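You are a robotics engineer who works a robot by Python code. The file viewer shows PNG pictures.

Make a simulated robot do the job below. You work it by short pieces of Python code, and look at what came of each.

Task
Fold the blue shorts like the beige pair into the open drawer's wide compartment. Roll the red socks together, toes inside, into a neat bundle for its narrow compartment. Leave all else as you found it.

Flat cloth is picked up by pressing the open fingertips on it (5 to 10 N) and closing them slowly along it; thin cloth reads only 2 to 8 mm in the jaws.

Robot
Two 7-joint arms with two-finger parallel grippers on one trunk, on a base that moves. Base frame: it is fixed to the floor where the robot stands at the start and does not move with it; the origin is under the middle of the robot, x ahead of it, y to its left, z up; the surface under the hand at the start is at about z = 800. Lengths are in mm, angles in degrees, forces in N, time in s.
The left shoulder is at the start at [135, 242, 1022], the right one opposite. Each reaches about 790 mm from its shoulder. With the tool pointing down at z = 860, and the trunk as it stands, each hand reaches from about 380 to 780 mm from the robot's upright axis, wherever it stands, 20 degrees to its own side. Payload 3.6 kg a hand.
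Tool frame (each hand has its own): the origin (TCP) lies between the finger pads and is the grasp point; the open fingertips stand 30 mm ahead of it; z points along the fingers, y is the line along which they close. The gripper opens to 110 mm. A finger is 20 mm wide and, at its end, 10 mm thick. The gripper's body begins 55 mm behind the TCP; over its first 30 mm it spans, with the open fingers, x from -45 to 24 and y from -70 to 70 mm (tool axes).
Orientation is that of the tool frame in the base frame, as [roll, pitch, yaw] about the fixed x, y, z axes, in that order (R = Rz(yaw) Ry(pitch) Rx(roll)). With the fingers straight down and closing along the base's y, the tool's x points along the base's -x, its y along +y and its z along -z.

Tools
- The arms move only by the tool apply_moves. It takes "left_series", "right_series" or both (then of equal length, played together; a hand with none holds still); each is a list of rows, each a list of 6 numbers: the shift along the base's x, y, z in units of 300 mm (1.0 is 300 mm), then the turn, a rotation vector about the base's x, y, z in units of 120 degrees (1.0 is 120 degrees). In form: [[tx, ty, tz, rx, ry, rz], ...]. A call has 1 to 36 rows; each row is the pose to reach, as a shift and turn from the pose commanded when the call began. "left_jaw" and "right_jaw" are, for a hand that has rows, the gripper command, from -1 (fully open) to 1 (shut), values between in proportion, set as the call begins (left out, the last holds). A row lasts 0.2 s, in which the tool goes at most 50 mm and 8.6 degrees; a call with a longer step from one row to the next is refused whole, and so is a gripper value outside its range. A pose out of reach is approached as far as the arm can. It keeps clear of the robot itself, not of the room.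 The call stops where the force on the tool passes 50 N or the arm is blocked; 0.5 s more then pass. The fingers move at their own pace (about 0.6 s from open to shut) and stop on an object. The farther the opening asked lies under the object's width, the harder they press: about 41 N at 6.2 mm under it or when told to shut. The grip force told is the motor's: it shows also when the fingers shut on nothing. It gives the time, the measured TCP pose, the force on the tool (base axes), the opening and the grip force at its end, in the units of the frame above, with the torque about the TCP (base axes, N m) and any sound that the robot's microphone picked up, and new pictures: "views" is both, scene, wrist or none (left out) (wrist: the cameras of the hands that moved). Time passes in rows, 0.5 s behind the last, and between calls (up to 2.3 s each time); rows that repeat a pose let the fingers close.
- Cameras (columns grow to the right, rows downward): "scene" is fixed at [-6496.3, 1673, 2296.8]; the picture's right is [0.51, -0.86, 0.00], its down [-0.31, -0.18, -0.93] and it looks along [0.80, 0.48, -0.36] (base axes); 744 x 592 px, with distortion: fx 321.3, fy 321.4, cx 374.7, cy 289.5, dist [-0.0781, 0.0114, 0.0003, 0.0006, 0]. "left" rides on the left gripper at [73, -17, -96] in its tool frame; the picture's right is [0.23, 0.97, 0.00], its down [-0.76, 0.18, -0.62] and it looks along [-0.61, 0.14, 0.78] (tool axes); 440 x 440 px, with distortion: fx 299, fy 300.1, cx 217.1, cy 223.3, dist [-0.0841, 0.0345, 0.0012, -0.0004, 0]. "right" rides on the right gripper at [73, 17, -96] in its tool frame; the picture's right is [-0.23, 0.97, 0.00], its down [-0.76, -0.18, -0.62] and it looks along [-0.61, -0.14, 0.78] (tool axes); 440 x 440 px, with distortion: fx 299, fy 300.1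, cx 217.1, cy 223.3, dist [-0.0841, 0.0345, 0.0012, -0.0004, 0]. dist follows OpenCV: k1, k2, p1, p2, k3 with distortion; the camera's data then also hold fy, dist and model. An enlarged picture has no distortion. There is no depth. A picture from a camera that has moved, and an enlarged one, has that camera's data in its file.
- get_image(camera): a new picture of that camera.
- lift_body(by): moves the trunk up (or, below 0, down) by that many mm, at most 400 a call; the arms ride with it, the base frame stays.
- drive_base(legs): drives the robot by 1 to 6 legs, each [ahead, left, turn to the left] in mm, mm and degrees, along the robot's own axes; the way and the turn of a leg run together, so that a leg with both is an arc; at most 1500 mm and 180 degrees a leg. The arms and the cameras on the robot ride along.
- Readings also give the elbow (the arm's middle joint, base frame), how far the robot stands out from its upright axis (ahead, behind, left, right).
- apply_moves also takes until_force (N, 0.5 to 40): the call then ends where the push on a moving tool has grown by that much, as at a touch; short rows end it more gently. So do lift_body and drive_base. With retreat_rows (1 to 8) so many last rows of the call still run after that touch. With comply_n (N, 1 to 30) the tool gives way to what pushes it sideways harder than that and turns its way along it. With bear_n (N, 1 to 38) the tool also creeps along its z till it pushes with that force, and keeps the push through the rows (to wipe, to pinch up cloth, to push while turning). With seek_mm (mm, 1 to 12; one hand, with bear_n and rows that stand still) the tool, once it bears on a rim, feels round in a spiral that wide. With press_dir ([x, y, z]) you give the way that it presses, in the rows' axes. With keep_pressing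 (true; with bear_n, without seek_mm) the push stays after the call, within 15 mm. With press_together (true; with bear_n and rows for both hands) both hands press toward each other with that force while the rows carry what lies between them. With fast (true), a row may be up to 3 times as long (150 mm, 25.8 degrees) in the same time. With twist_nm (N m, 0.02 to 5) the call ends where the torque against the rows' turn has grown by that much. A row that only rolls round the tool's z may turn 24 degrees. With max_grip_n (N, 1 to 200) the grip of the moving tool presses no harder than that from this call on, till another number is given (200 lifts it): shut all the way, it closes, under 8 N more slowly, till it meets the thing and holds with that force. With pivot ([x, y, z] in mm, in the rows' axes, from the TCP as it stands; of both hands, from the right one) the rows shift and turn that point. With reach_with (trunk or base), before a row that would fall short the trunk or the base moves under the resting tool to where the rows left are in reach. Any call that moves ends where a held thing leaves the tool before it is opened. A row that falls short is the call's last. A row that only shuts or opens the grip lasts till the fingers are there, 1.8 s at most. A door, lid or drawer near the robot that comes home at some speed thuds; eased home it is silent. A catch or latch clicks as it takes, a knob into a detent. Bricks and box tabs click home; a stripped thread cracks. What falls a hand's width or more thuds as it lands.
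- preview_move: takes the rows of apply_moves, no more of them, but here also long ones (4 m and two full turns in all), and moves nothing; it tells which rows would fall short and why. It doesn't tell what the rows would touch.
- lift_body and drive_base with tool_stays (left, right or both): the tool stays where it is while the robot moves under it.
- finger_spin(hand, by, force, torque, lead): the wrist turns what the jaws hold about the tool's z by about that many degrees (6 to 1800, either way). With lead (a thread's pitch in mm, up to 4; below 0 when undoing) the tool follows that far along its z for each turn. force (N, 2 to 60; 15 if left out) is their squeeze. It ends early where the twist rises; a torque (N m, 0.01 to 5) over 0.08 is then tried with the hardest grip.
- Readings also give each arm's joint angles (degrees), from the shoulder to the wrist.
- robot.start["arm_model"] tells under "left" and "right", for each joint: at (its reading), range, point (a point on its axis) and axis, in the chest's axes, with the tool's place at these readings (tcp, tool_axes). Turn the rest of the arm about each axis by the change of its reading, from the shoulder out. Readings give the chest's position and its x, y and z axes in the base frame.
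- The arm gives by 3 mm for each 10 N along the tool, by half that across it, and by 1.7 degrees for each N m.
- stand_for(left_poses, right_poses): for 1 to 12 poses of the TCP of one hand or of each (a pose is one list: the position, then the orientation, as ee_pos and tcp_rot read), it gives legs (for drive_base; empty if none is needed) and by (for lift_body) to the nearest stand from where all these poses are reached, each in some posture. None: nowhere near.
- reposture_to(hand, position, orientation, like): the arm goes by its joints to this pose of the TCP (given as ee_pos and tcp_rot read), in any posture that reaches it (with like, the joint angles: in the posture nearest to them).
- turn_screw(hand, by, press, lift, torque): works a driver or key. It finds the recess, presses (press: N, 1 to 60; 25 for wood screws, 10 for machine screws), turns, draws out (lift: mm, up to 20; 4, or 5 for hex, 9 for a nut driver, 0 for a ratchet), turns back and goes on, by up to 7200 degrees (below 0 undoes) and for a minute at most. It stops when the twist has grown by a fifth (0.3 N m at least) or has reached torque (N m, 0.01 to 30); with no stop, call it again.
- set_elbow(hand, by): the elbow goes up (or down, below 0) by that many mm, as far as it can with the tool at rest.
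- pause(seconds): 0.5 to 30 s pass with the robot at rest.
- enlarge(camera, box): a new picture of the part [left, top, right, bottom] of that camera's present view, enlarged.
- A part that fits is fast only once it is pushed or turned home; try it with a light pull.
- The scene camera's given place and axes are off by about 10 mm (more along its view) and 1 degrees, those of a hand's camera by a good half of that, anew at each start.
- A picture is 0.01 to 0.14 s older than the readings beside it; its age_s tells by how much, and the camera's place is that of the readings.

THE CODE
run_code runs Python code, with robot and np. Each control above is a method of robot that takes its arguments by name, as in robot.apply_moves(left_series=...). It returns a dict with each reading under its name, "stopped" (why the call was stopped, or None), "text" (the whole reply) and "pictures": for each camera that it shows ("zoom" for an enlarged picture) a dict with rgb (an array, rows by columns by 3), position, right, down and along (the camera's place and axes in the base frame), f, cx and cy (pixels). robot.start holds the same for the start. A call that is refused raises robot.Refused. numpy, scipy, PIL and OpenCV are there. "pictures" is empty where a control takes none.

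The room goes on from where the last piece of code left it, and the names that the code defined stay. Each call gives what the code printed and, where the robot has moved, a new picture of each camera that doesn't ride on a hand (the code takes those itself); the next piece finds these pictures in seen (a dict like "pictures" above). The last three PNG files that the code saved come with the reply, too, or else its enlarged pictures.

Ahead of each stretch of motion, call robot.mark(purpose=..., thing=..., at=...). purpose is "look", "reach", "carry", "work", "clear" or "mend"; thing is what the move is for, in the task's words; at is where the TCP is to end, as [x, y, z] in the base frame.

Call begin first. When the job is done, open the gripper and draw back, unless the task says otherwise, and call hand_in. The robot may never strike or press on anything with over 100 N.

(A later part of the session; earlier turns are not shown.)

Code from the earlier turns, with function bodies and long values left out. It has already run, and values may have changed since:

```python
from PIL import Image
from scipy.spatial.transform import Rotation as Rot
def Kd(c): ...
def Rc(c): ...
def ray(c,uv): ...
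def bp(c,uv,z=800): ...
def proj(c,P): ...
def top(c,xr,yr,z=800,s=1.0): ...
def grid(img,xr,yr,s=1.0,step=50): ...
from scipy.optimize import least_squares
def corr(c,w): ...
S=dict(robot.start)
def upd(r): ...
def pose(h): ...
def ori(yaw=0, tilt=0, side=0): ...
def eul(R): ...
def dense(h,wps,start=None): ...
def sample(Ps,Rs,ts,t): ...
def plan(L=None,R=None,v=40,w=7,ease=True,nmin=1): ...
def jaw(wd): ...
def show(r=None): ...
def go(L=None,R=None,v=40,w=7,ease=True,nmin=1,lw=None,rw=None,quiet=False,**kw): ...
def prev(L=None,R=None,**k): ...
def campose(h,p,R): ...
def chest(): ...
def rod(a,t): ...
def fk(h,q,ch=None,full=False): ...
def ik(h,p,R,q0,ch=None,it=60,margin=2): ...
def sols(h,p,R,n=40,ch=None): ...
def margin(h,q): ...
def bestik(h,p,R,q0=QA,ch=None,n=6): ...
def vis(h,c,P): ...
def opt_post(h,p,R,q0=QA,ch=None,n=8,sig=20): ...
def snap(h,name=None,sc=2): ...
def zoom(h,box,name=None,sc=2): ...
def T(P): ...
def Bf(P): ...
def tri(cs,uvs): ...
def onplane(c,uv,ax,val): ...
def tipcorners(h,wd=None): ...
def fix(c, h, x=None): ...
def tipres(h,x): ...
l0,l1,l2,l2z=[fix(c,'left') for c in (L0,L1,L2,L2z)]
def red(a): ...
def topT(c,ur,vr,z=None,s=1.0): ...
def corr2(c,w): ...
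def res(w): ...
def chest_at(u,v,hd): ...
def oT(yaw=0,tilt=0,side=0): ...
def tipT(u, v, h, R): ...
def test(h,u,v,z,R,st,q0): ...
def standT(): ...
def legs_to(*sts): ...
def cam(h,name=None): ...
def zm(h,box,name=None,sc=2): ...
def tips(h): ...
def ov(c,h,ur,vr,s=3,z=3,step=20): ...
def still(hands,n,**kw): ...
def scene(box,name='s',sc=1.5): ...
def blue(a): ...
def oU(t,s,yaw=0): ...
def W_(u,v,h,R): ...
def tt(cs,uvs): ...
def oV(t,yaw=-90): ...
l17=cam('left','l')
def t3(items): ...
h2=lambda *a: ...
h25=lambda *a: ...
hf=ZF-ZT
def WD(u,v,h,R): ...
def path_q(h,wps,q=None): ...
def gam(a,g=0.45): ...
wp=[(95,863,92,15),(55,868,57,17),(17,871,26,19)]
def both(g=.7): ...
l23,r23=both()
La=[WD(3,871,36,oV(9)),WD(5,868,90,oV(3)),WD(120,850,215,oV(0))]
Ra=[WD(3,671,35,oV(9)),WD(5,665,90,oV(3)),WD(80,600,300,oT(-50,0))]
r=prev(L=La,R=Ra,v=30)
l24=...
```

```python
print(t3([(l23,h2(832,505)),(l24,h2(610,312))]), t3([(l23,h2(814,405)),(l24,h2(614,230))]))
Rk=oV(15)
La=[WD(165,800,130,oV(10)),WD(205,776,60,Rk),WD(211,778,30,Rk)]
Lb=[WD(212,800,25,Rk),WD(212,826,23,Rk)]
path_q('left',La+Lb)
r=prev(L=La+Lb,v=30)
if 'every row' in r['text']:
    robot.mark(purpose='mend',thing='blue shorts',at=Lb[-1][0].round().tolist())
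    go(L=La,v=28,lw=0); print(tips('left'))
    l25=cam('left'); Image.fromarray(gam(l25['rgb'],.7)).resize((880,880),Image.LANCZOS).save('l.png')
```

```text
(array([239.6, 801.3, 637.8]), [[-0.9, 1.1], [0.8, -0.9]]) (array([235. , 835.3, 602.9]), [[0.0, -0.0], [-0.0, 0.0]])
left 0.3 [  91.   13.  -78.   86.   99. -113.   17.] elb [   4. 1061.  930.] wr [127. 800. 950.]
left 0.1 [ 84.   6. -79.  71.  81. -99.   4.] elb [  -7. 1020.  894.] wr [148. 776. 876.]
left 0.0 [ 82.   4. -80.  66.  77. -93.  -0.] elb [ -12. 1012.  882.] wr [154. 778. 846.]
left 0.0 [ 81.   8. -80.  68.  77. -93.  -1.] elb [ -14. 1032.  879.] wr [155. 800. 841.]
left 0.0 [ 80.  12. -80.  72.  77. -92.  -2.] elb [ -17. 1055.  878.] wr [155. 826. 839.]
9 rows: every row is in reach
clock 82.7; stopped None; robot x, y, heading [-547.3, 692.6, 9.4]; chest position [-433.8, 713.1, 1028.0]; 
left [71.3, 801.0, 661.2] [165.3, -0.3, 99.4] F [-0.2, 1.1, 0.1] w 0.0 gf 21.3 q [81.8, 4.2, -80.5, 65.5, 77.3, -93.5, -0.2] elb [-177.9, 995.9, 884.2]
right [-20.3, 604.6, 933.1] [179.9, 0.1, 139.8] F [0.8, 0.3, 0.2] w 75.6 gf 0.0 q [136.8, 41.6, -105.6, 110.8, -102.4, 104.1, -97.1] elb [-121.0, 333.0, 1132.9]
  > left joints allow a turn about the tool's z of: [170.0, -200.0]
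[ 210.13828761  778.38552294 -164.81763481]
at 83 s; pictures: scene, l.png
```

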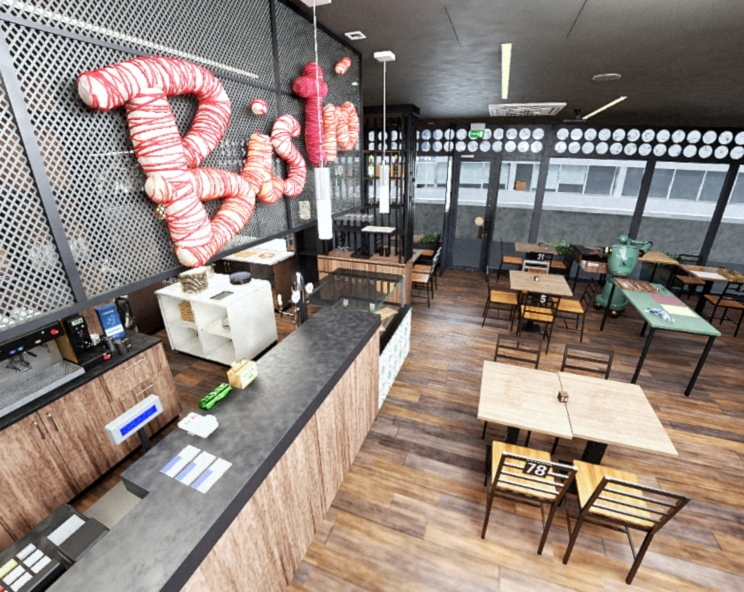

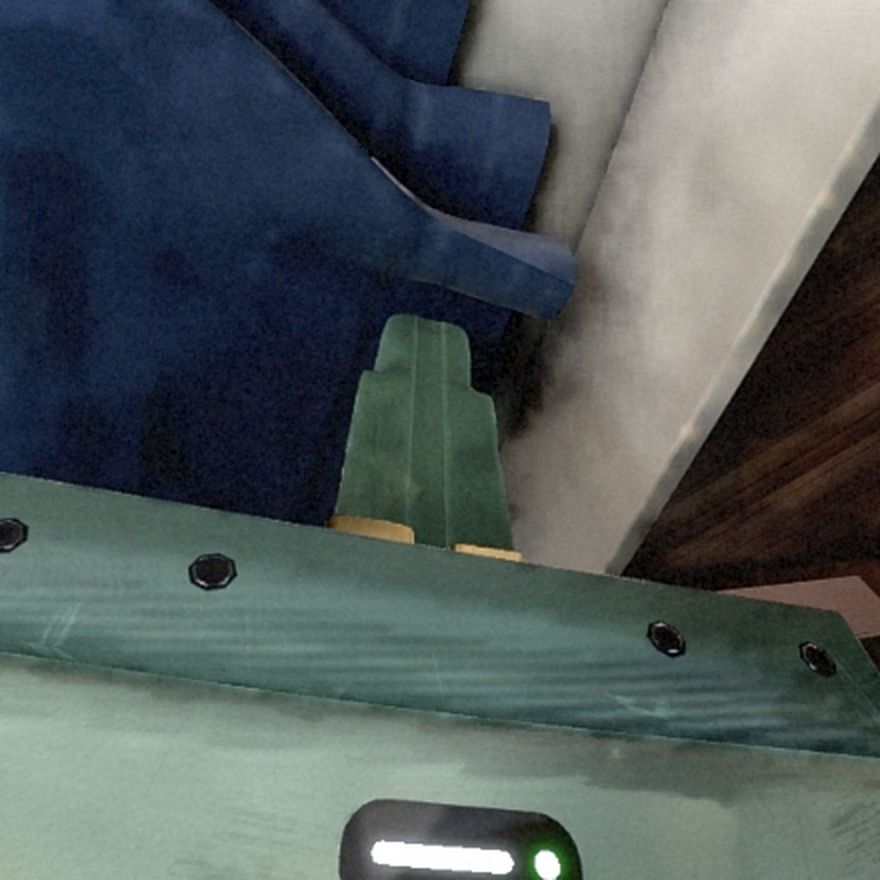

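```python
robot.mark(purpose='mend',thing='blue shorts',at=WD(218,814,10,Rk)[0].round().tolist())
go(L=[WD(217,790,21,Rk),WD(218,812,18,Rk)],v=10,ease=False,quiet=True)
go(L=[WD(218,814,-2,Rk)],v=4,ease=False,until_force=7); print(tips('left')-[0,0,hf])
l26=cam('left'); Image.fromarray(gam(l26['rgb'],.7)).resize((880,880),Image.LANCZOS).save('l.png')
```

```text
clock 85.8; stopped stopped in row 6 (left hand): the force on the tool changed by as much as was asked; the commanded pose now lies on the row's line, as far along as the tool got; robot x, y, heading [-547.3, 692.6, 9.4]; chest position [-434.3, 713.1, 1028.0]; 
left [73.5, 835.9, 640.0] [164.6, 0.0, 99.9] F [0.0, 1.1, 3.0] w 0.0 gf 21.3 q [79.6, 8.5, -80.1, 66.0, 74.3, -89.1, -4.1] elb [-187.9, 1018.0, 872.9]
right [-21.0, 604.4, 933.3] [179.9, 0.1, 139.8] F [0.0, 0.4, 0.5] w 75.6 gf 0.0 q [136.8, 41.6, -105.6, 110.8, -102.4, 104.1, -97.1] elb [-121.0, 333.0, 1132.9]
  > left joints allow a turn about the tool's z of: [170.0, -210.0]
  > stopped in row 6 (left hand): the force on the tool changed by as much as was asked; the commanded pose now lies on the row's line, as far along as the tool got
[218.42177483 812.36075279   8.07713787]
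at 86 s; pictures: scene, l.png
```

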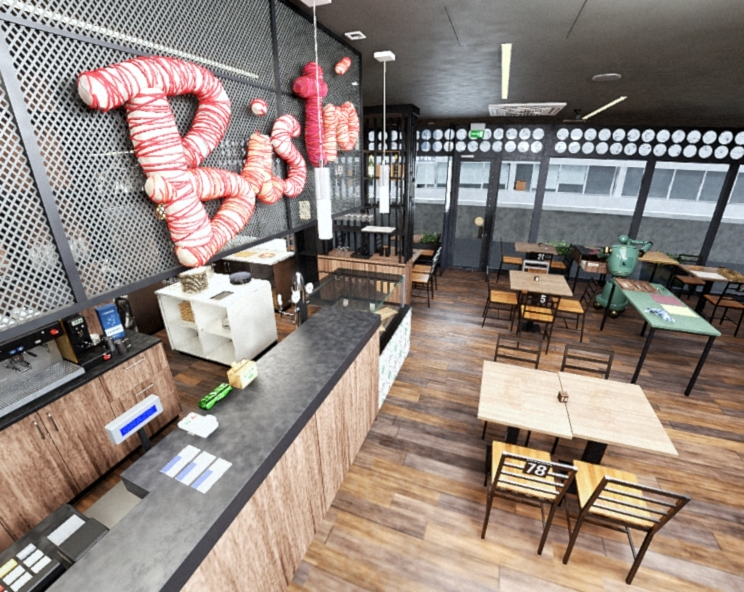

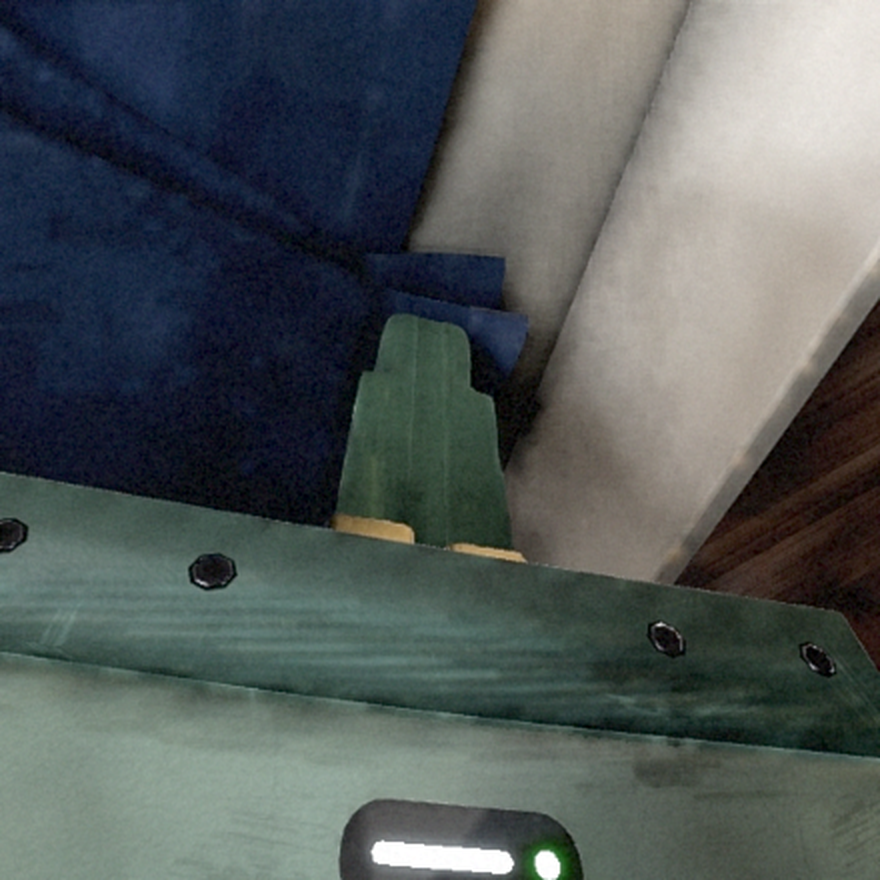

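```python
La=[WD(214,816,45,Rk),WD(180,850,150,oV(10)),WD(175,905,275,oT(-75,5))]
robot.mark(purpose='clear',thing='blue shorts',at=La[-1][0].round().tolist())
go(L=La,v=35,lw=90); print(tips('left'))
l27=cam('left'); Image.fromarray(gam(l27['rgb'],.7)).resize((880,880),Image.LANCZOS).save('l.png')
ur=(-110,300); vr=(600,1020)
grid(gam(topT(l27,ur,vr,612,2.2),.7),ur,vr,2.2,20).save('z.png')
uv=proj(l27,Bf([220,815,615]))[0]; c=zoom('left',[uv[0]-40,uv[1]-40,uv[0]+40,uv[1]+40]); Image.fromarray(gam(c['rgb'],.7)).resize((880,880),Image.LANCZOS).save('z2.png')
```

```text
clock 88.3; stopped None; robot x, y, heading [-547.3, 692.6, 9.4]; chest position [-433.8, 713.1, 1027.9]; 
left [22.0, 924.2, 906.9] [179.8, 5.3, 114.3] F [0.1, 0.6, -0.2] w 89.8 gf 0.0 q [108.4, 29.1, -75.6, 86.9, 132.8, -122.9, 25.1] elb [-195.2, 1128.2, 1027.0]
right [-20.2, 604.6, 932.9] [180.0, 0.1, 139.8] F [0.3, 0.9, 0.1] w 75.6 gf 0.0 q [136.8, 41.6, -105.6, 110.8, -102.4, 104.1, -97.1] elb [-121.0, 333.0, 1132.9]
  > left joints allow a turn about the tool's z of: [220.0, -190.0]
[175.0443918  905.24169077  80.02844104]
at 88 s; pictures: scene, l.png, z.png, z2.png
```

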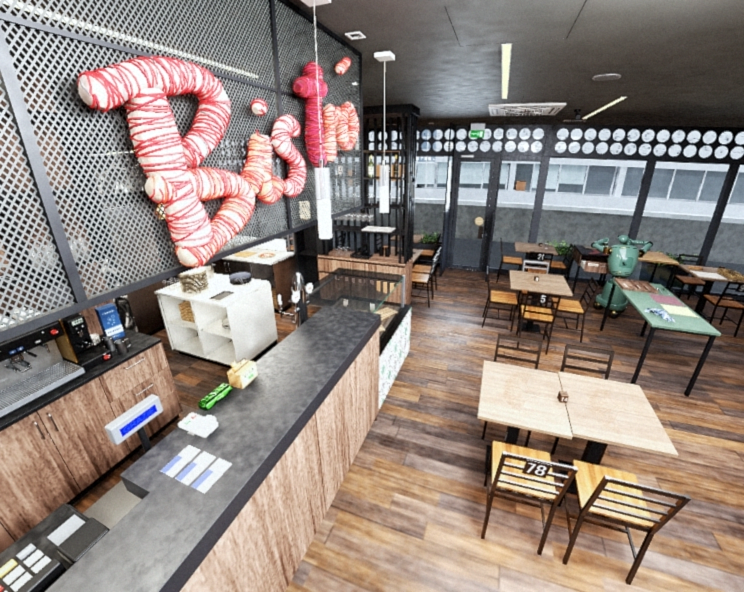

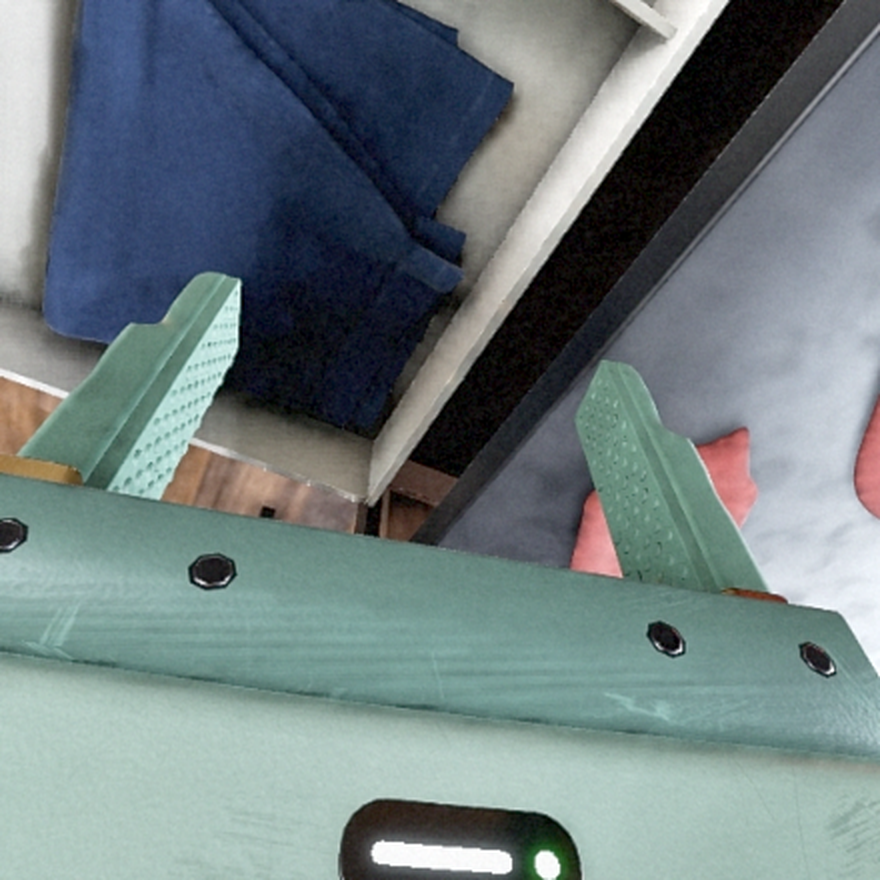

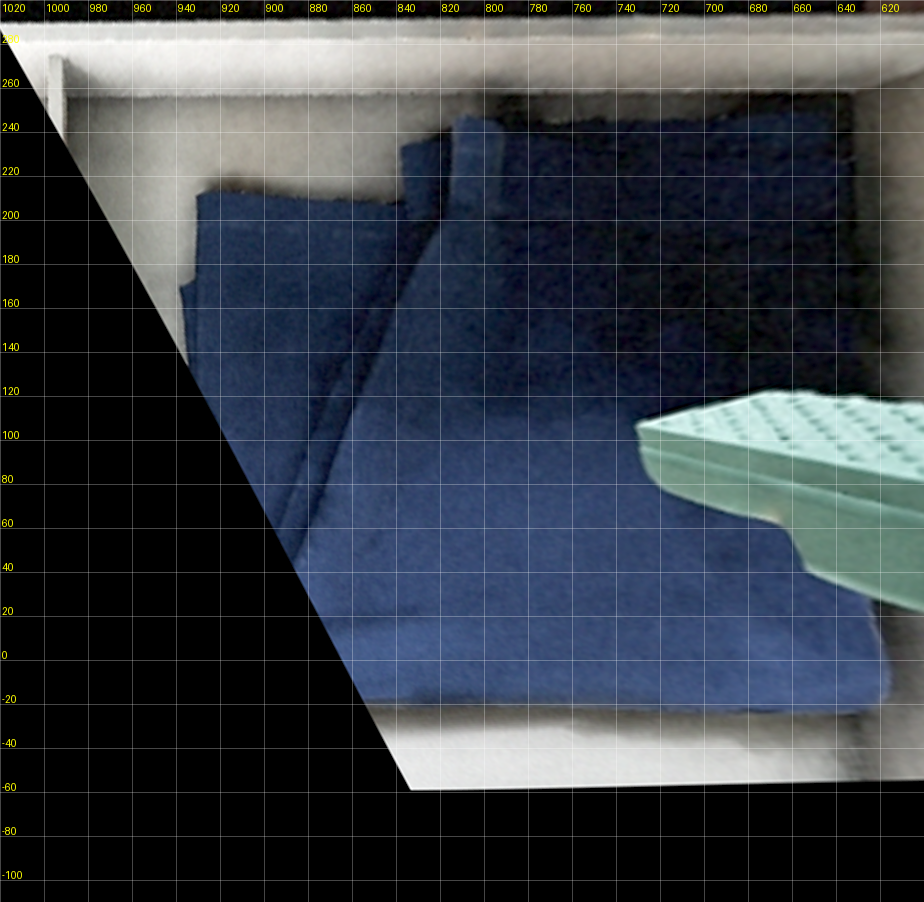

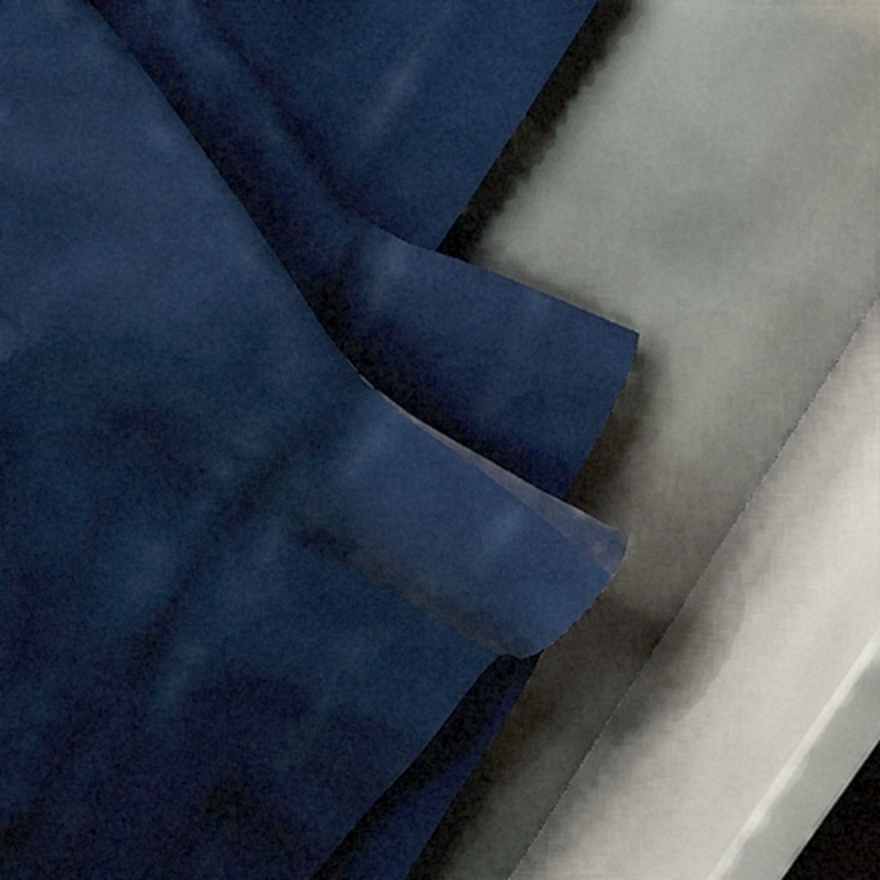

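```python
ur=(250,700); vr=(600,1200)
ms=[red(topT(c,ur,vr,800,1.8)) for c in (l17,l2,l1)]
grid((np.dstack(ms)*220).astype(np.uint8),ur,vr,1.8,20).save('z.png')
def straight(Pm,elev,q0=(110,40,-90,100),h='right',back=-8):
    # q1..q4 for a straight wrist with the point `back` mm along tool z from the TCP at Pm
    def f(x):
        p,R=fk(h,np.r_[x,0,0,0]); return np.r_[p+R[:,2]*(-back)-Pm,(np.degrees(np.arcsin(R[2,2]))-elev)*5]
    s=least_squares(f,np.array(q0,float)); return s.x,s.cost
for Pm in ([135,860,1025],[135,800,1025],[150,860,1060]):
  for el in (-15,0,15,25):
    x,c=straight(Bf(Pm),el); p,R,pt,ax=fk('right',np.r_[x,0,0,0],full=True); z=T(R[:,2])
    o=[(s,round(np.degrees(np.arcsin(fk('right',np.r_[x,s/2,0,s/2])[1][2,0])))) for s in (-320,-295,-270,270,295,320)]
    print(Pm,el,x.round(),round(c,2),'az',round(np.degrees(np.arctan2(z[1],z[0]))),'elb',T(pt[3]).round(),o)
```

```text
[135, 860, 1025] -15 [ 135.   27. -112.  108.] 0.0 az 73 elb [ -26.  416. 1141.] [(-320, -19), (-295, -43), (-270, -65), (270, 65), (295, 74), (320, 57)]
[135, 860, 1025] 0 [110.  32. -90. 108.] 0.0 az 76 elb [ -10.  395. 1025.] [(-320, -39), (-295, -64), (-270, -89), (270, 89), (295, 66), (320, 41)]
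[135, 860, 1025] 15 [ 84.  27. -68. 108.] 0.0 az 74 elb [-24. 415. 908.] [(-320, -56), (-295, -74), (-270, -66), (270, 66), (295, 44), (320, 20)]
[135, 860, 1025] 25 [ 68.  19. -55. 108.] 0.0 az 68 elb [-53. 453. 835.] [(-320, -61), (-295, -63), (-270, -48), (270, 48), (295, 27), (320, 5)]
[135, 800, 1025] -15 [ 138.   37. -115.  114.] 0.0 az 70 elb [ -54.  367. 1141.] [(-320, -20), (-295, -44), (-270, -66), (270, 66), (295, 74), (320, 56)]
[135, 800, 1025] 0 [110.  42. -90. 114.] 0.0 az 72 elb [ -40.  346. 1025.] [(-320, -39), (-295, -64), (-270, -89), (270, 89), (295, 66), (320, 41)]
[135, 800, 1025] 15 [ 81.  37. -65. 114.] 0.0 az 70 elb [-52. 366. 908.] [(-320, -55), (-295, -73), (-270, -67), (270, 67), (295, 45), (320, 21)]
[135, 800, 1025] 25 [ 64.  29. -51. 114.] 0.0 az 65 elb [-76. 405. 834.] [(-320, -60), (-295, -64), (-270, -50), (270, 50), (295, 29), (320, 7)]
[150, 860, 1060] -15 [ 142.   25. -115.  105.] 0.0 az 70 elb [ -39.  426. 1173.] [(-320, -12), (-295, -36), (-270, -59), (270, 59), (295, 75), (320, 63)]
[150, 860, 1060] 0 [116.  31. -92. 105.] 0.0 az 74 elb [ -10.  400. 1057.] [(-320, -34), (-295, -59), (-270, -83), (270, 83), (295, 71), (320, 46)]
[150, 860, 1060] 15 [ 91.  27. -70. 105.] 0.0 az 73 elb [-12. 417. 941.] [(-320, -51), (-295, -71), (-270, -70), (270, 70), (295, 49), (320, 26)]
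[150, 860, 1060] 25 [ 75.  20. -57. 105.] 0.0 az 69 elb [-31. 451. 867.] [(-320, -57), (-295, -65), (-270, -53), (270, 53), (295, 33), (320, 11)]
at 88 s; pictures: z.png
```

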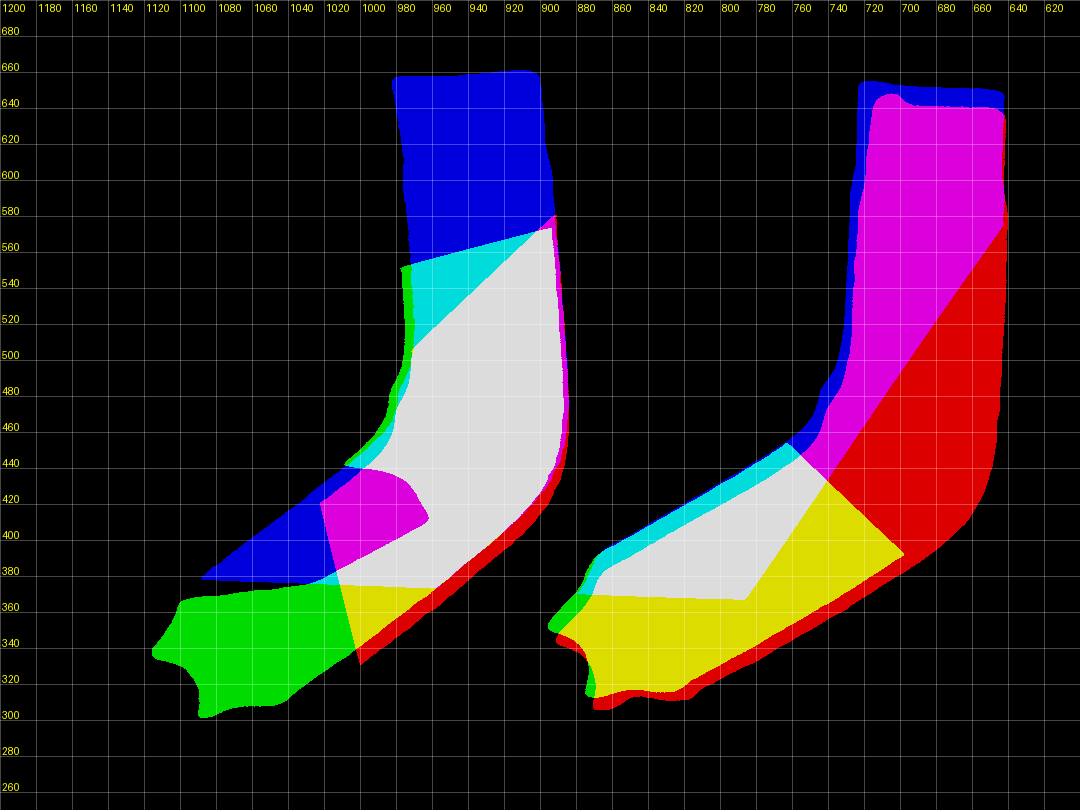

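```python
def frameT(z,y):
    z=Bf(np.array(z,float)); z/=np.linalg.norm(z); y=Bf(np.array(y,float)); y-=z*(y@z); y/=np.linalg.norm(y)
    return Rot.from_matrix(np.c_[np.cross(y,z),y,z])
Rn=oT(-150,-32); print(T(Rn.as_matrix().T).round(2))
La=[W_(270,880,95,oT(-115,-15)),W_(347,842,42,Rn)]
path_q('left',La+[W_(347,842,10,Rn)])
r=prev(L=La+[W_(347,842,10,Rn)])
if 'every row' in r['text']:
    robot.mark(purpose='reach',thing='red socks',at=tipT(347,842,10,Rn).round().tolist())
    go(L=La,lw=48); print(tips('left'))
    l28=cam('left','l'); ov(l28,'left',(270,450),(730,930),s=4,z=4).save('z.png')
```

```text
[[ 0.73  0.42  0.53]
 [ 0.5  -0.87  0.  ]
 [ 0.46  0.26 -0.85]]
left 0.1 [ 110.    1.  -71.   45.  116. -139.  -24.] elb [  20.  997. 1040.] wr [ 246.  828. 1104.]
left 0.0 [ 105.   -6.  -78.   38.   79. -102.  -75.] elb [  15.  957. 1009.] wr [ 246.  784. 1026.]
left 0.0 [102.  -6. -80.  37.  77. -98. -76.] elb [ 14. 956. 993.] wr [246. 784. 994.]
13 rows: every row is in reach
clock 91.0; stopped None; robot x, y, heading [-547.3, 692.6, 9.4]; chest position [-433.7, 713.2, 1028.0]; 
left [191.2, 877.7, 863.8] [-179.4, -32.4, 39.1] F [0.4, 0.9, -0.2] w 49.7 gf 0.1 q [105.0, -6.2, -77.3, 37.6, 78.3, -103.0, -75.4] elb [-144.1, 945.0, 1006.9]
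right [-20.2, 604.7, 933.0] [180.0, 0.1, 139.8] F [0.4, 0.8, -0.1] w 75.6 gf 0.0 q [136.8, 41.6, -105.6, 110.8, -102.4, 104.1, -97.1] elb [-121.0, 333.0, 1132.9]
  > left joints allow a turn about the tool's z of: [90.0, -250.0]
[347.26111117 842.31850839  41.47155109]
at 91 s; pictures: scene, l.png, z.png
```

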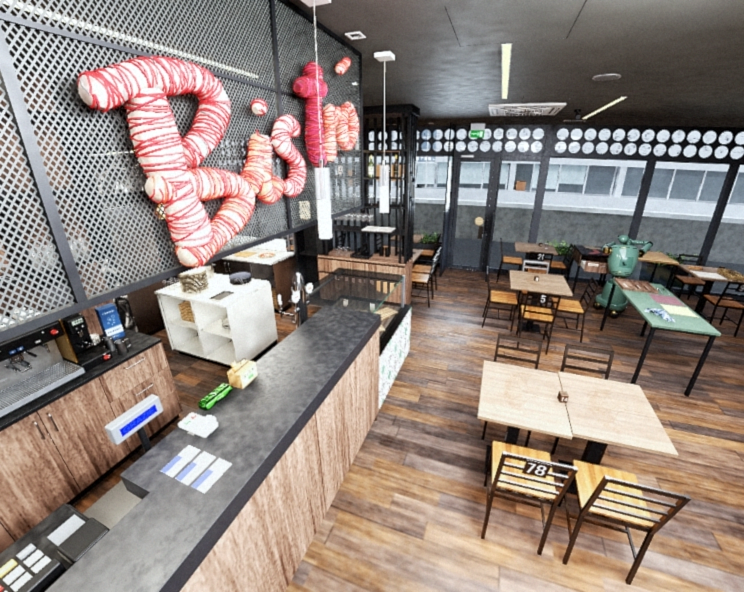

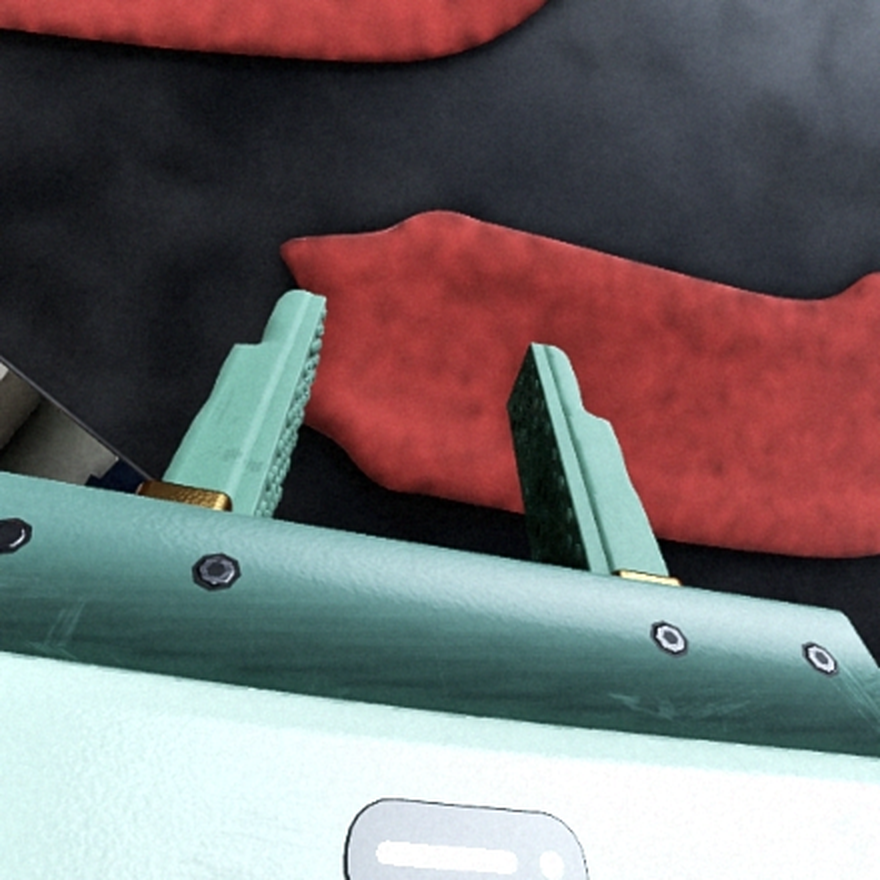

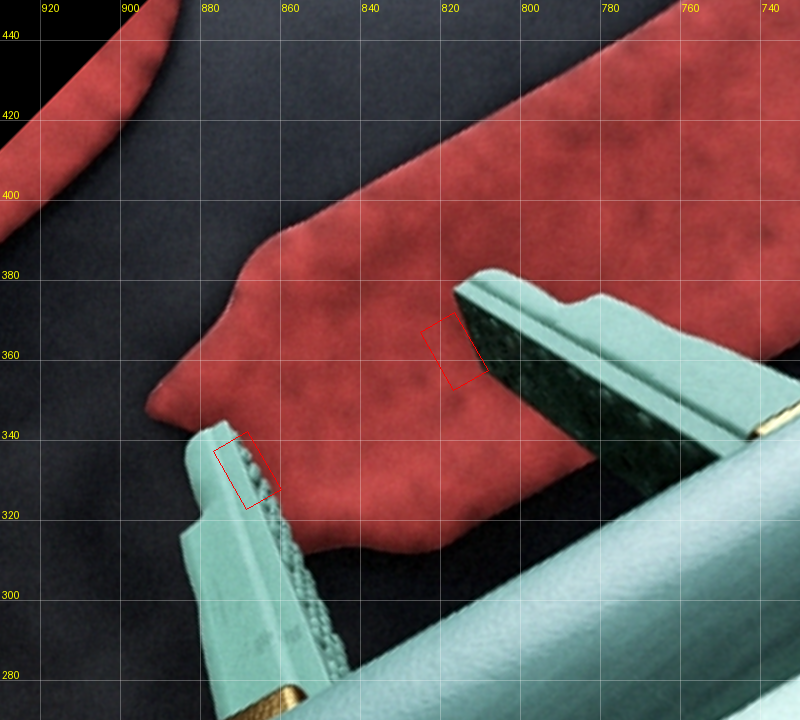

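```python
robot.mark(purpose='reach',thing='red socks',at=tipT(358,840,10,Rn).round().tolist())
go(L=[W_(358,840,24,Rn),W_(358,840,0,Rn)],v=8,ease=False,until_force=3,quiet=True); print(tips('left'))
still(['left'],3,bear_n=7,press_dir=[0,0,-1])
still(['left'],6,lw=0,bear_n=7,press_dir=[0,0,-1],max_grip_n=25)
l29=cam('left','l')
```

```text
[358.2621606  840.78988279  10.57663861]
clock 94.1; stopped None; robot x, y, heading [-547.3, 692.6, 9.4]; chest position [-434.3, 713.1, 1028.1]; 
left [202.2, 877.8, 832.4] [179.5, -31.9, 39.9] F [0.4, 2.0, 6.1] w 46.8 gf 0.1 q [103.1, -10.8, -77.9, 26.4, 74.1, -93.3, -82.5] elb [-145.9, 920.0, 998.0]
right [-20.7, 604.6, 933.2] [179.9, 0.1, 139.8] F [0.2, 0.4, 0.1] w 75.6 gf 0.1 q [136.7, 41.6, -105.6, 110.8, -102.4, 104.1, -97.1] elb [-121.0, 333.0, 1132.9]
  > left joints allow a turn about the tool's z of: [90.0, -260.0]
[358.1 840.2   9.9] [ 79.4 599.7 106.2]
clock 97.1; stopped None; robot x, y, heading [-547.3, 692.6, 9.4]; chest position [-434.6, 713.1, 1028.0]; 
left [202.3, 876.6, 832.5] [179.7, -32.3, 39.8] F [-0.3, 0.4, 7.7] w 3.1 gf 25.4 q [103.0, -11.1, -77.9, 26.2, 73.6, -93.3, -82.5] elb [-146.0, 918.1, 997.0]
right [-21.0, 604.3, 933.5] [179.9, 0.1, 139.8] F [0.4, 0.4, 0.0] w 75.6 gf 0.0 q [136.8, 41.6, -105.6, 110.8, -102.4, 104.1, -97.1] elb [-121.0, 333.0, 1132.9]
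  > left joints allow a turn about the tool's z of: [90.0, -260.0]
[358.1 839.1  10.1] [ 79.1 599.5 106.5]
at 97 s; pictures: scene, l.png
```

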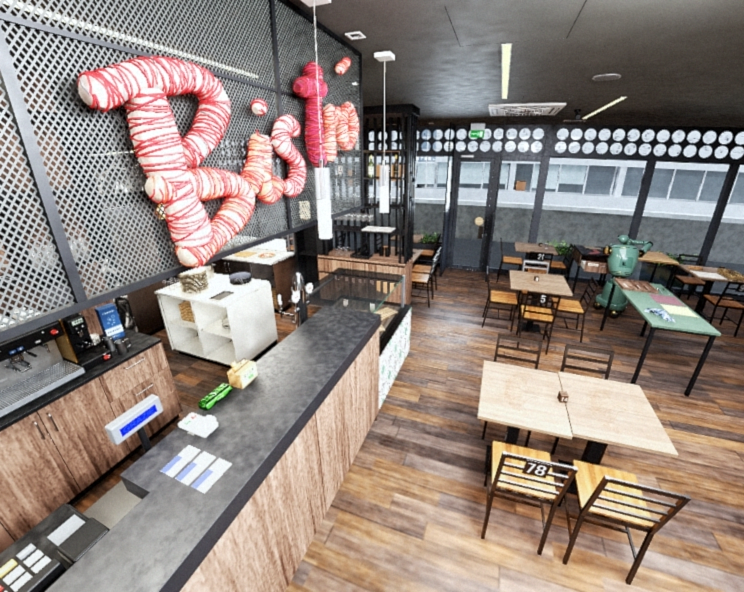

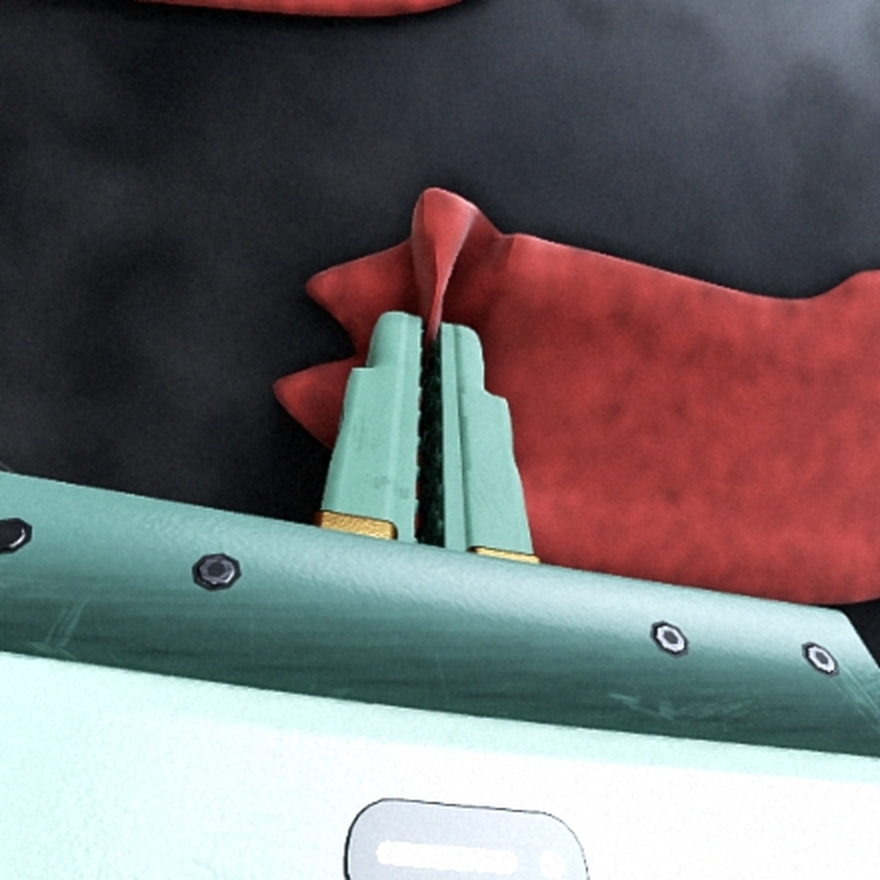

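```python
Rf=oT(-142,-30)
Rm=frameT([0.58,0.24,-0.78],[0.55,-0.83,0])
La=[W_(366,852,70,frameT([0.53,0.26,-0.81],[0.5,-0.866,0])),W_(398,930,120,Rm),W_(404,998,105,Rm),W_(380,1030,62,frameT([0.48,0.28,-0.83],[0.6,-0.8,0])),W_(364,1048,38,Rf)]
path_q('left',La)
r=prev(L=La,v=22)
if 'every row' in r['text']:
    robot.mark(purpose='carry',thing='red socks',at=tipT(353,1062,14,Rf).round().tolist())
    go(L=La,v=22); print(tips('left'))
    l30=cam('left','l'); ov(l30,'left',(270,560),(860,1150),s=3,z=5).save('z.png'); s30=scene([578,236,626,274])
```

```text
left 0.1 [107.  -5. -77.  37.  75. -99. -79.] elb [  15.  963. 1018.] wr [ 250.  795. 1045.]
left 0.1 [110.   4. -74.  39.  75. -95. -86.] elb [  20. 1013. 1038.] wr [ 271.  877. 1088.]
left 0.1 [108.  14. -74.  45.  74. -92. -91.] elb [  16. 1063. 1026.] wr [ 277.  945. 1073.]
left 0.0 [104.  18. -74.  49.  77. -97. -85.] elb [  12. 1086. 1007.] wr [ 274.  968. 1042.]
left 0.0 [ 103.   18.  -74.   48.   80. -101.  -83.] elb [  10. 1090.  999.] wr [ 277.  980. 1026.]
15 rows: every row is in reach
clock 100.5; stopped None; robot x, y, heading [-547.3, 692.6, 9.4]; chest position [-433.6, 713.3, 1028.0]; 
left [175.5, 1084.3, 857.5] [179.6, -29.3, 47.6] F [0.0, 0.5, 0.1] w 3.1 gf 25.9 q [102.3, 18.9, -72.6, 48.6, 80.2, -101.7, -83.1] elb [-170.2, 1079.1, 996.1]
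right [-20.5, 604.5, 933.1] [179.9, 0.1, 139.8] F [-0.1, 0.3, 0.1] w 75.6 gf 0.0 q [136.8, 41.6, -105.6, 110.8, -102.4, 104.1, -97.1] elb [-121.0, 333.0, 1132.9]
  > left joints allow a turn about the tool's z of: [90.0, -260.0]
[ 363.73655691 1049.35758409   34.33855938]
at 101 s; pictures: scene, l.png, z.png, s.png
```

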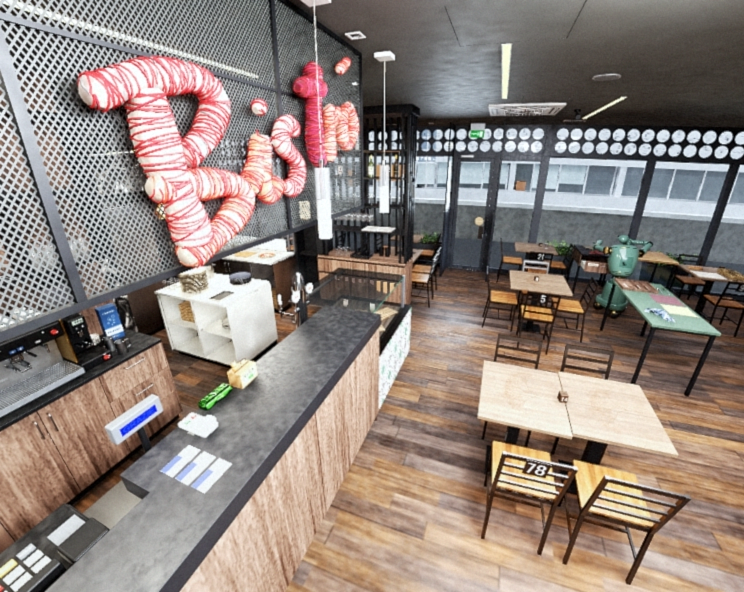

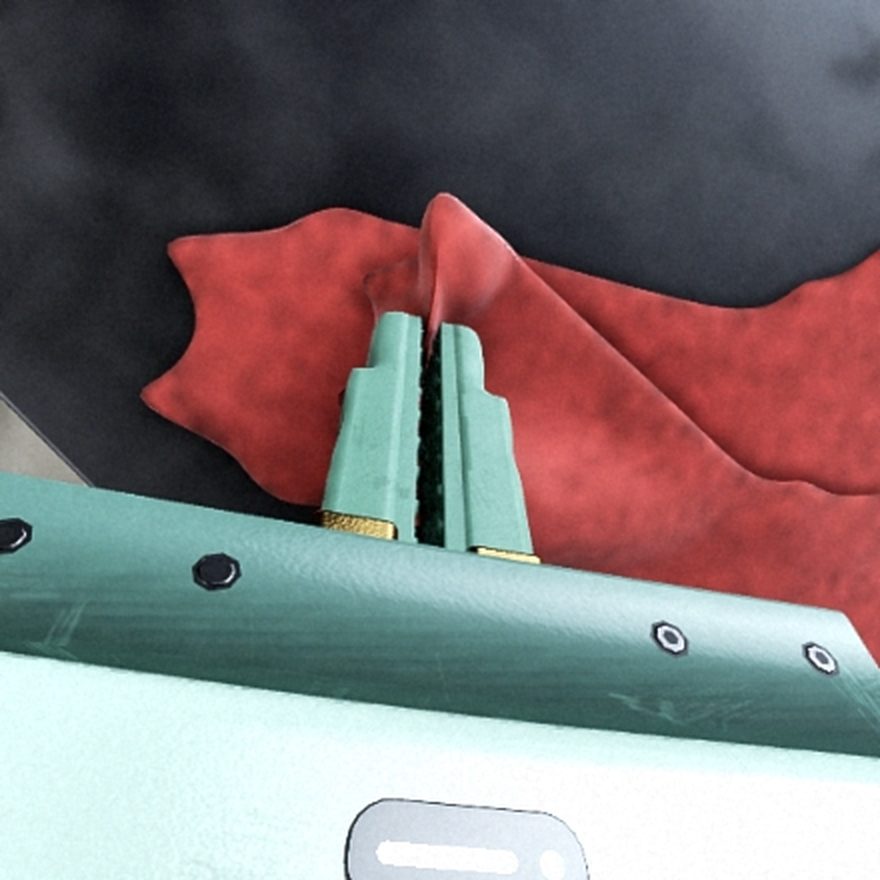

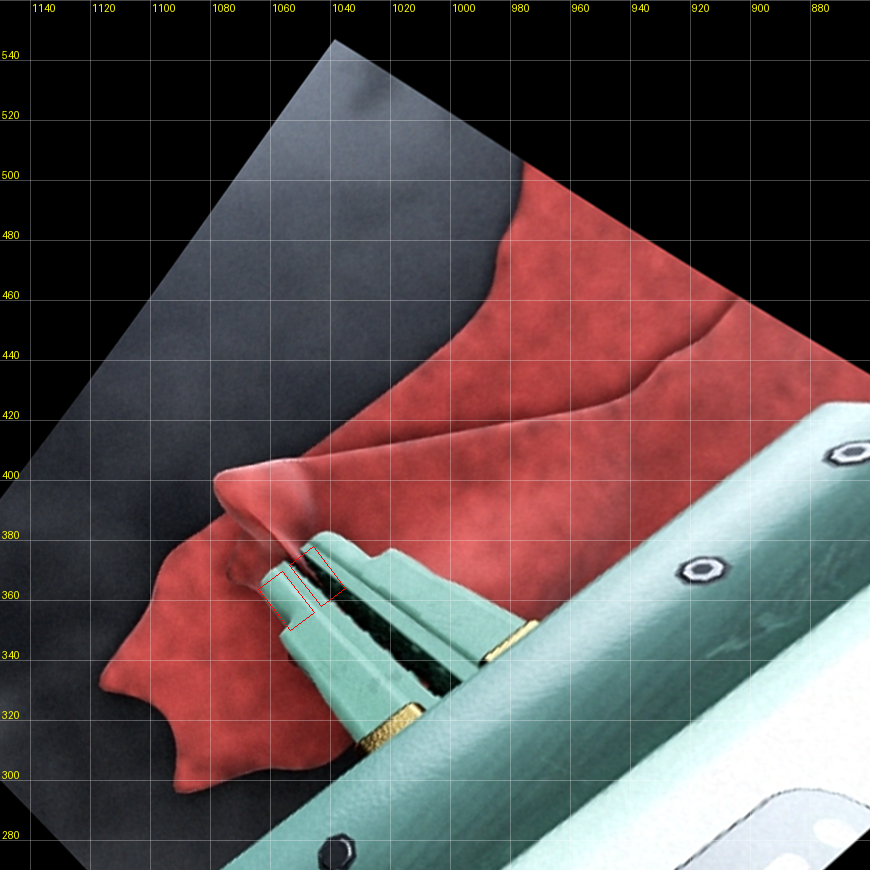

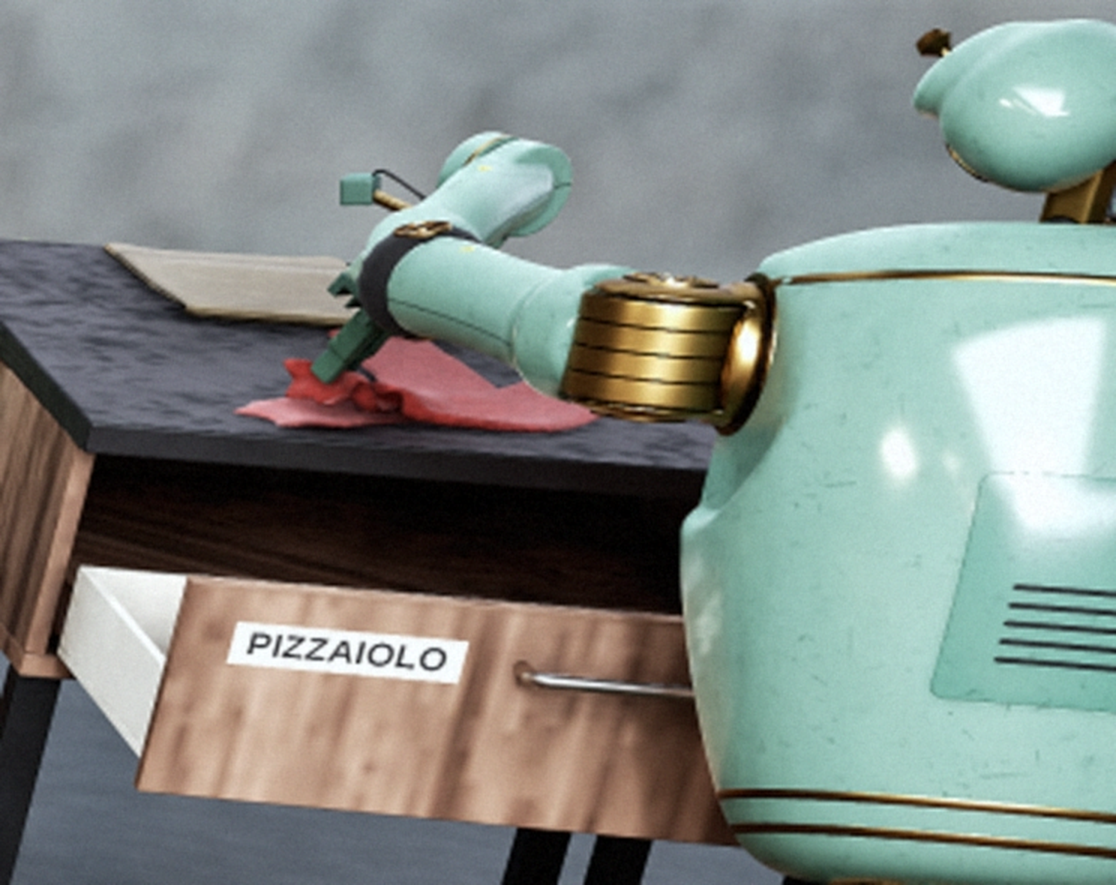

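```python
Rf=oT(-142,-24)
robot.mark(purpose='carry',thing='red socks',at=tipT(352,1066,12,Rf).round().tolist())
go(L=[W_(347,1076,42,oT(-142,-27)),W_(350,1069,26,Rf),W_(352,1066,19,Rf)],v=12,quiet=True)
go(L=[W_(352,1066,2,Rf)],v=5,ease=False,until_force=3,quiet=True); print(tips('left'))
robot.mark(purpose='reach',thing='red socks',at=S['left_ee_pos'])
still(['left'],5,lw=52,bear_n=4,press_dir=[0,0,-1])
l31=cam('left','l'); ov(l31,'left',(270,470),(940,1140),s=4,z=7).save('z.png')
```

```text
[ 351.65710498 1065.61730886   12.47986468]
clock 105.3; stopped None; robot x, y, heading [-547.3, 692.6, 9.4]; chest position [-434.0, 713.1, 1028.1]; 
left [162.8, 1100.0, 835.3] [-179.6, -24.0, 47.4] F [0.5, 1.5, 3.5] w 51.8 gf 0.1 q [100.3, 20.2, -70.4, 46.5, 83.4, -102.6, -86.5] elb [-173.9, 1086.0, 987.1]
right [-20.7, 604.4, 933.1] [179.9, 0.1, 139.8] F [0.5, 0.2, 0.3] w 75.6 gf 0.3 q [136.7, 41.6, -105.6, 110.8, -102.4, 104.1, -97.1] elb [-121.0, 333.0, 1132.9]
  > left joints allow a turn about the tool's z of: [80.0, -260.0]
[ 351.6 1065.7   10.9] [ 79.4 599.5 106.1]
at 105 s; pictures: scene, l.png, z.png
```

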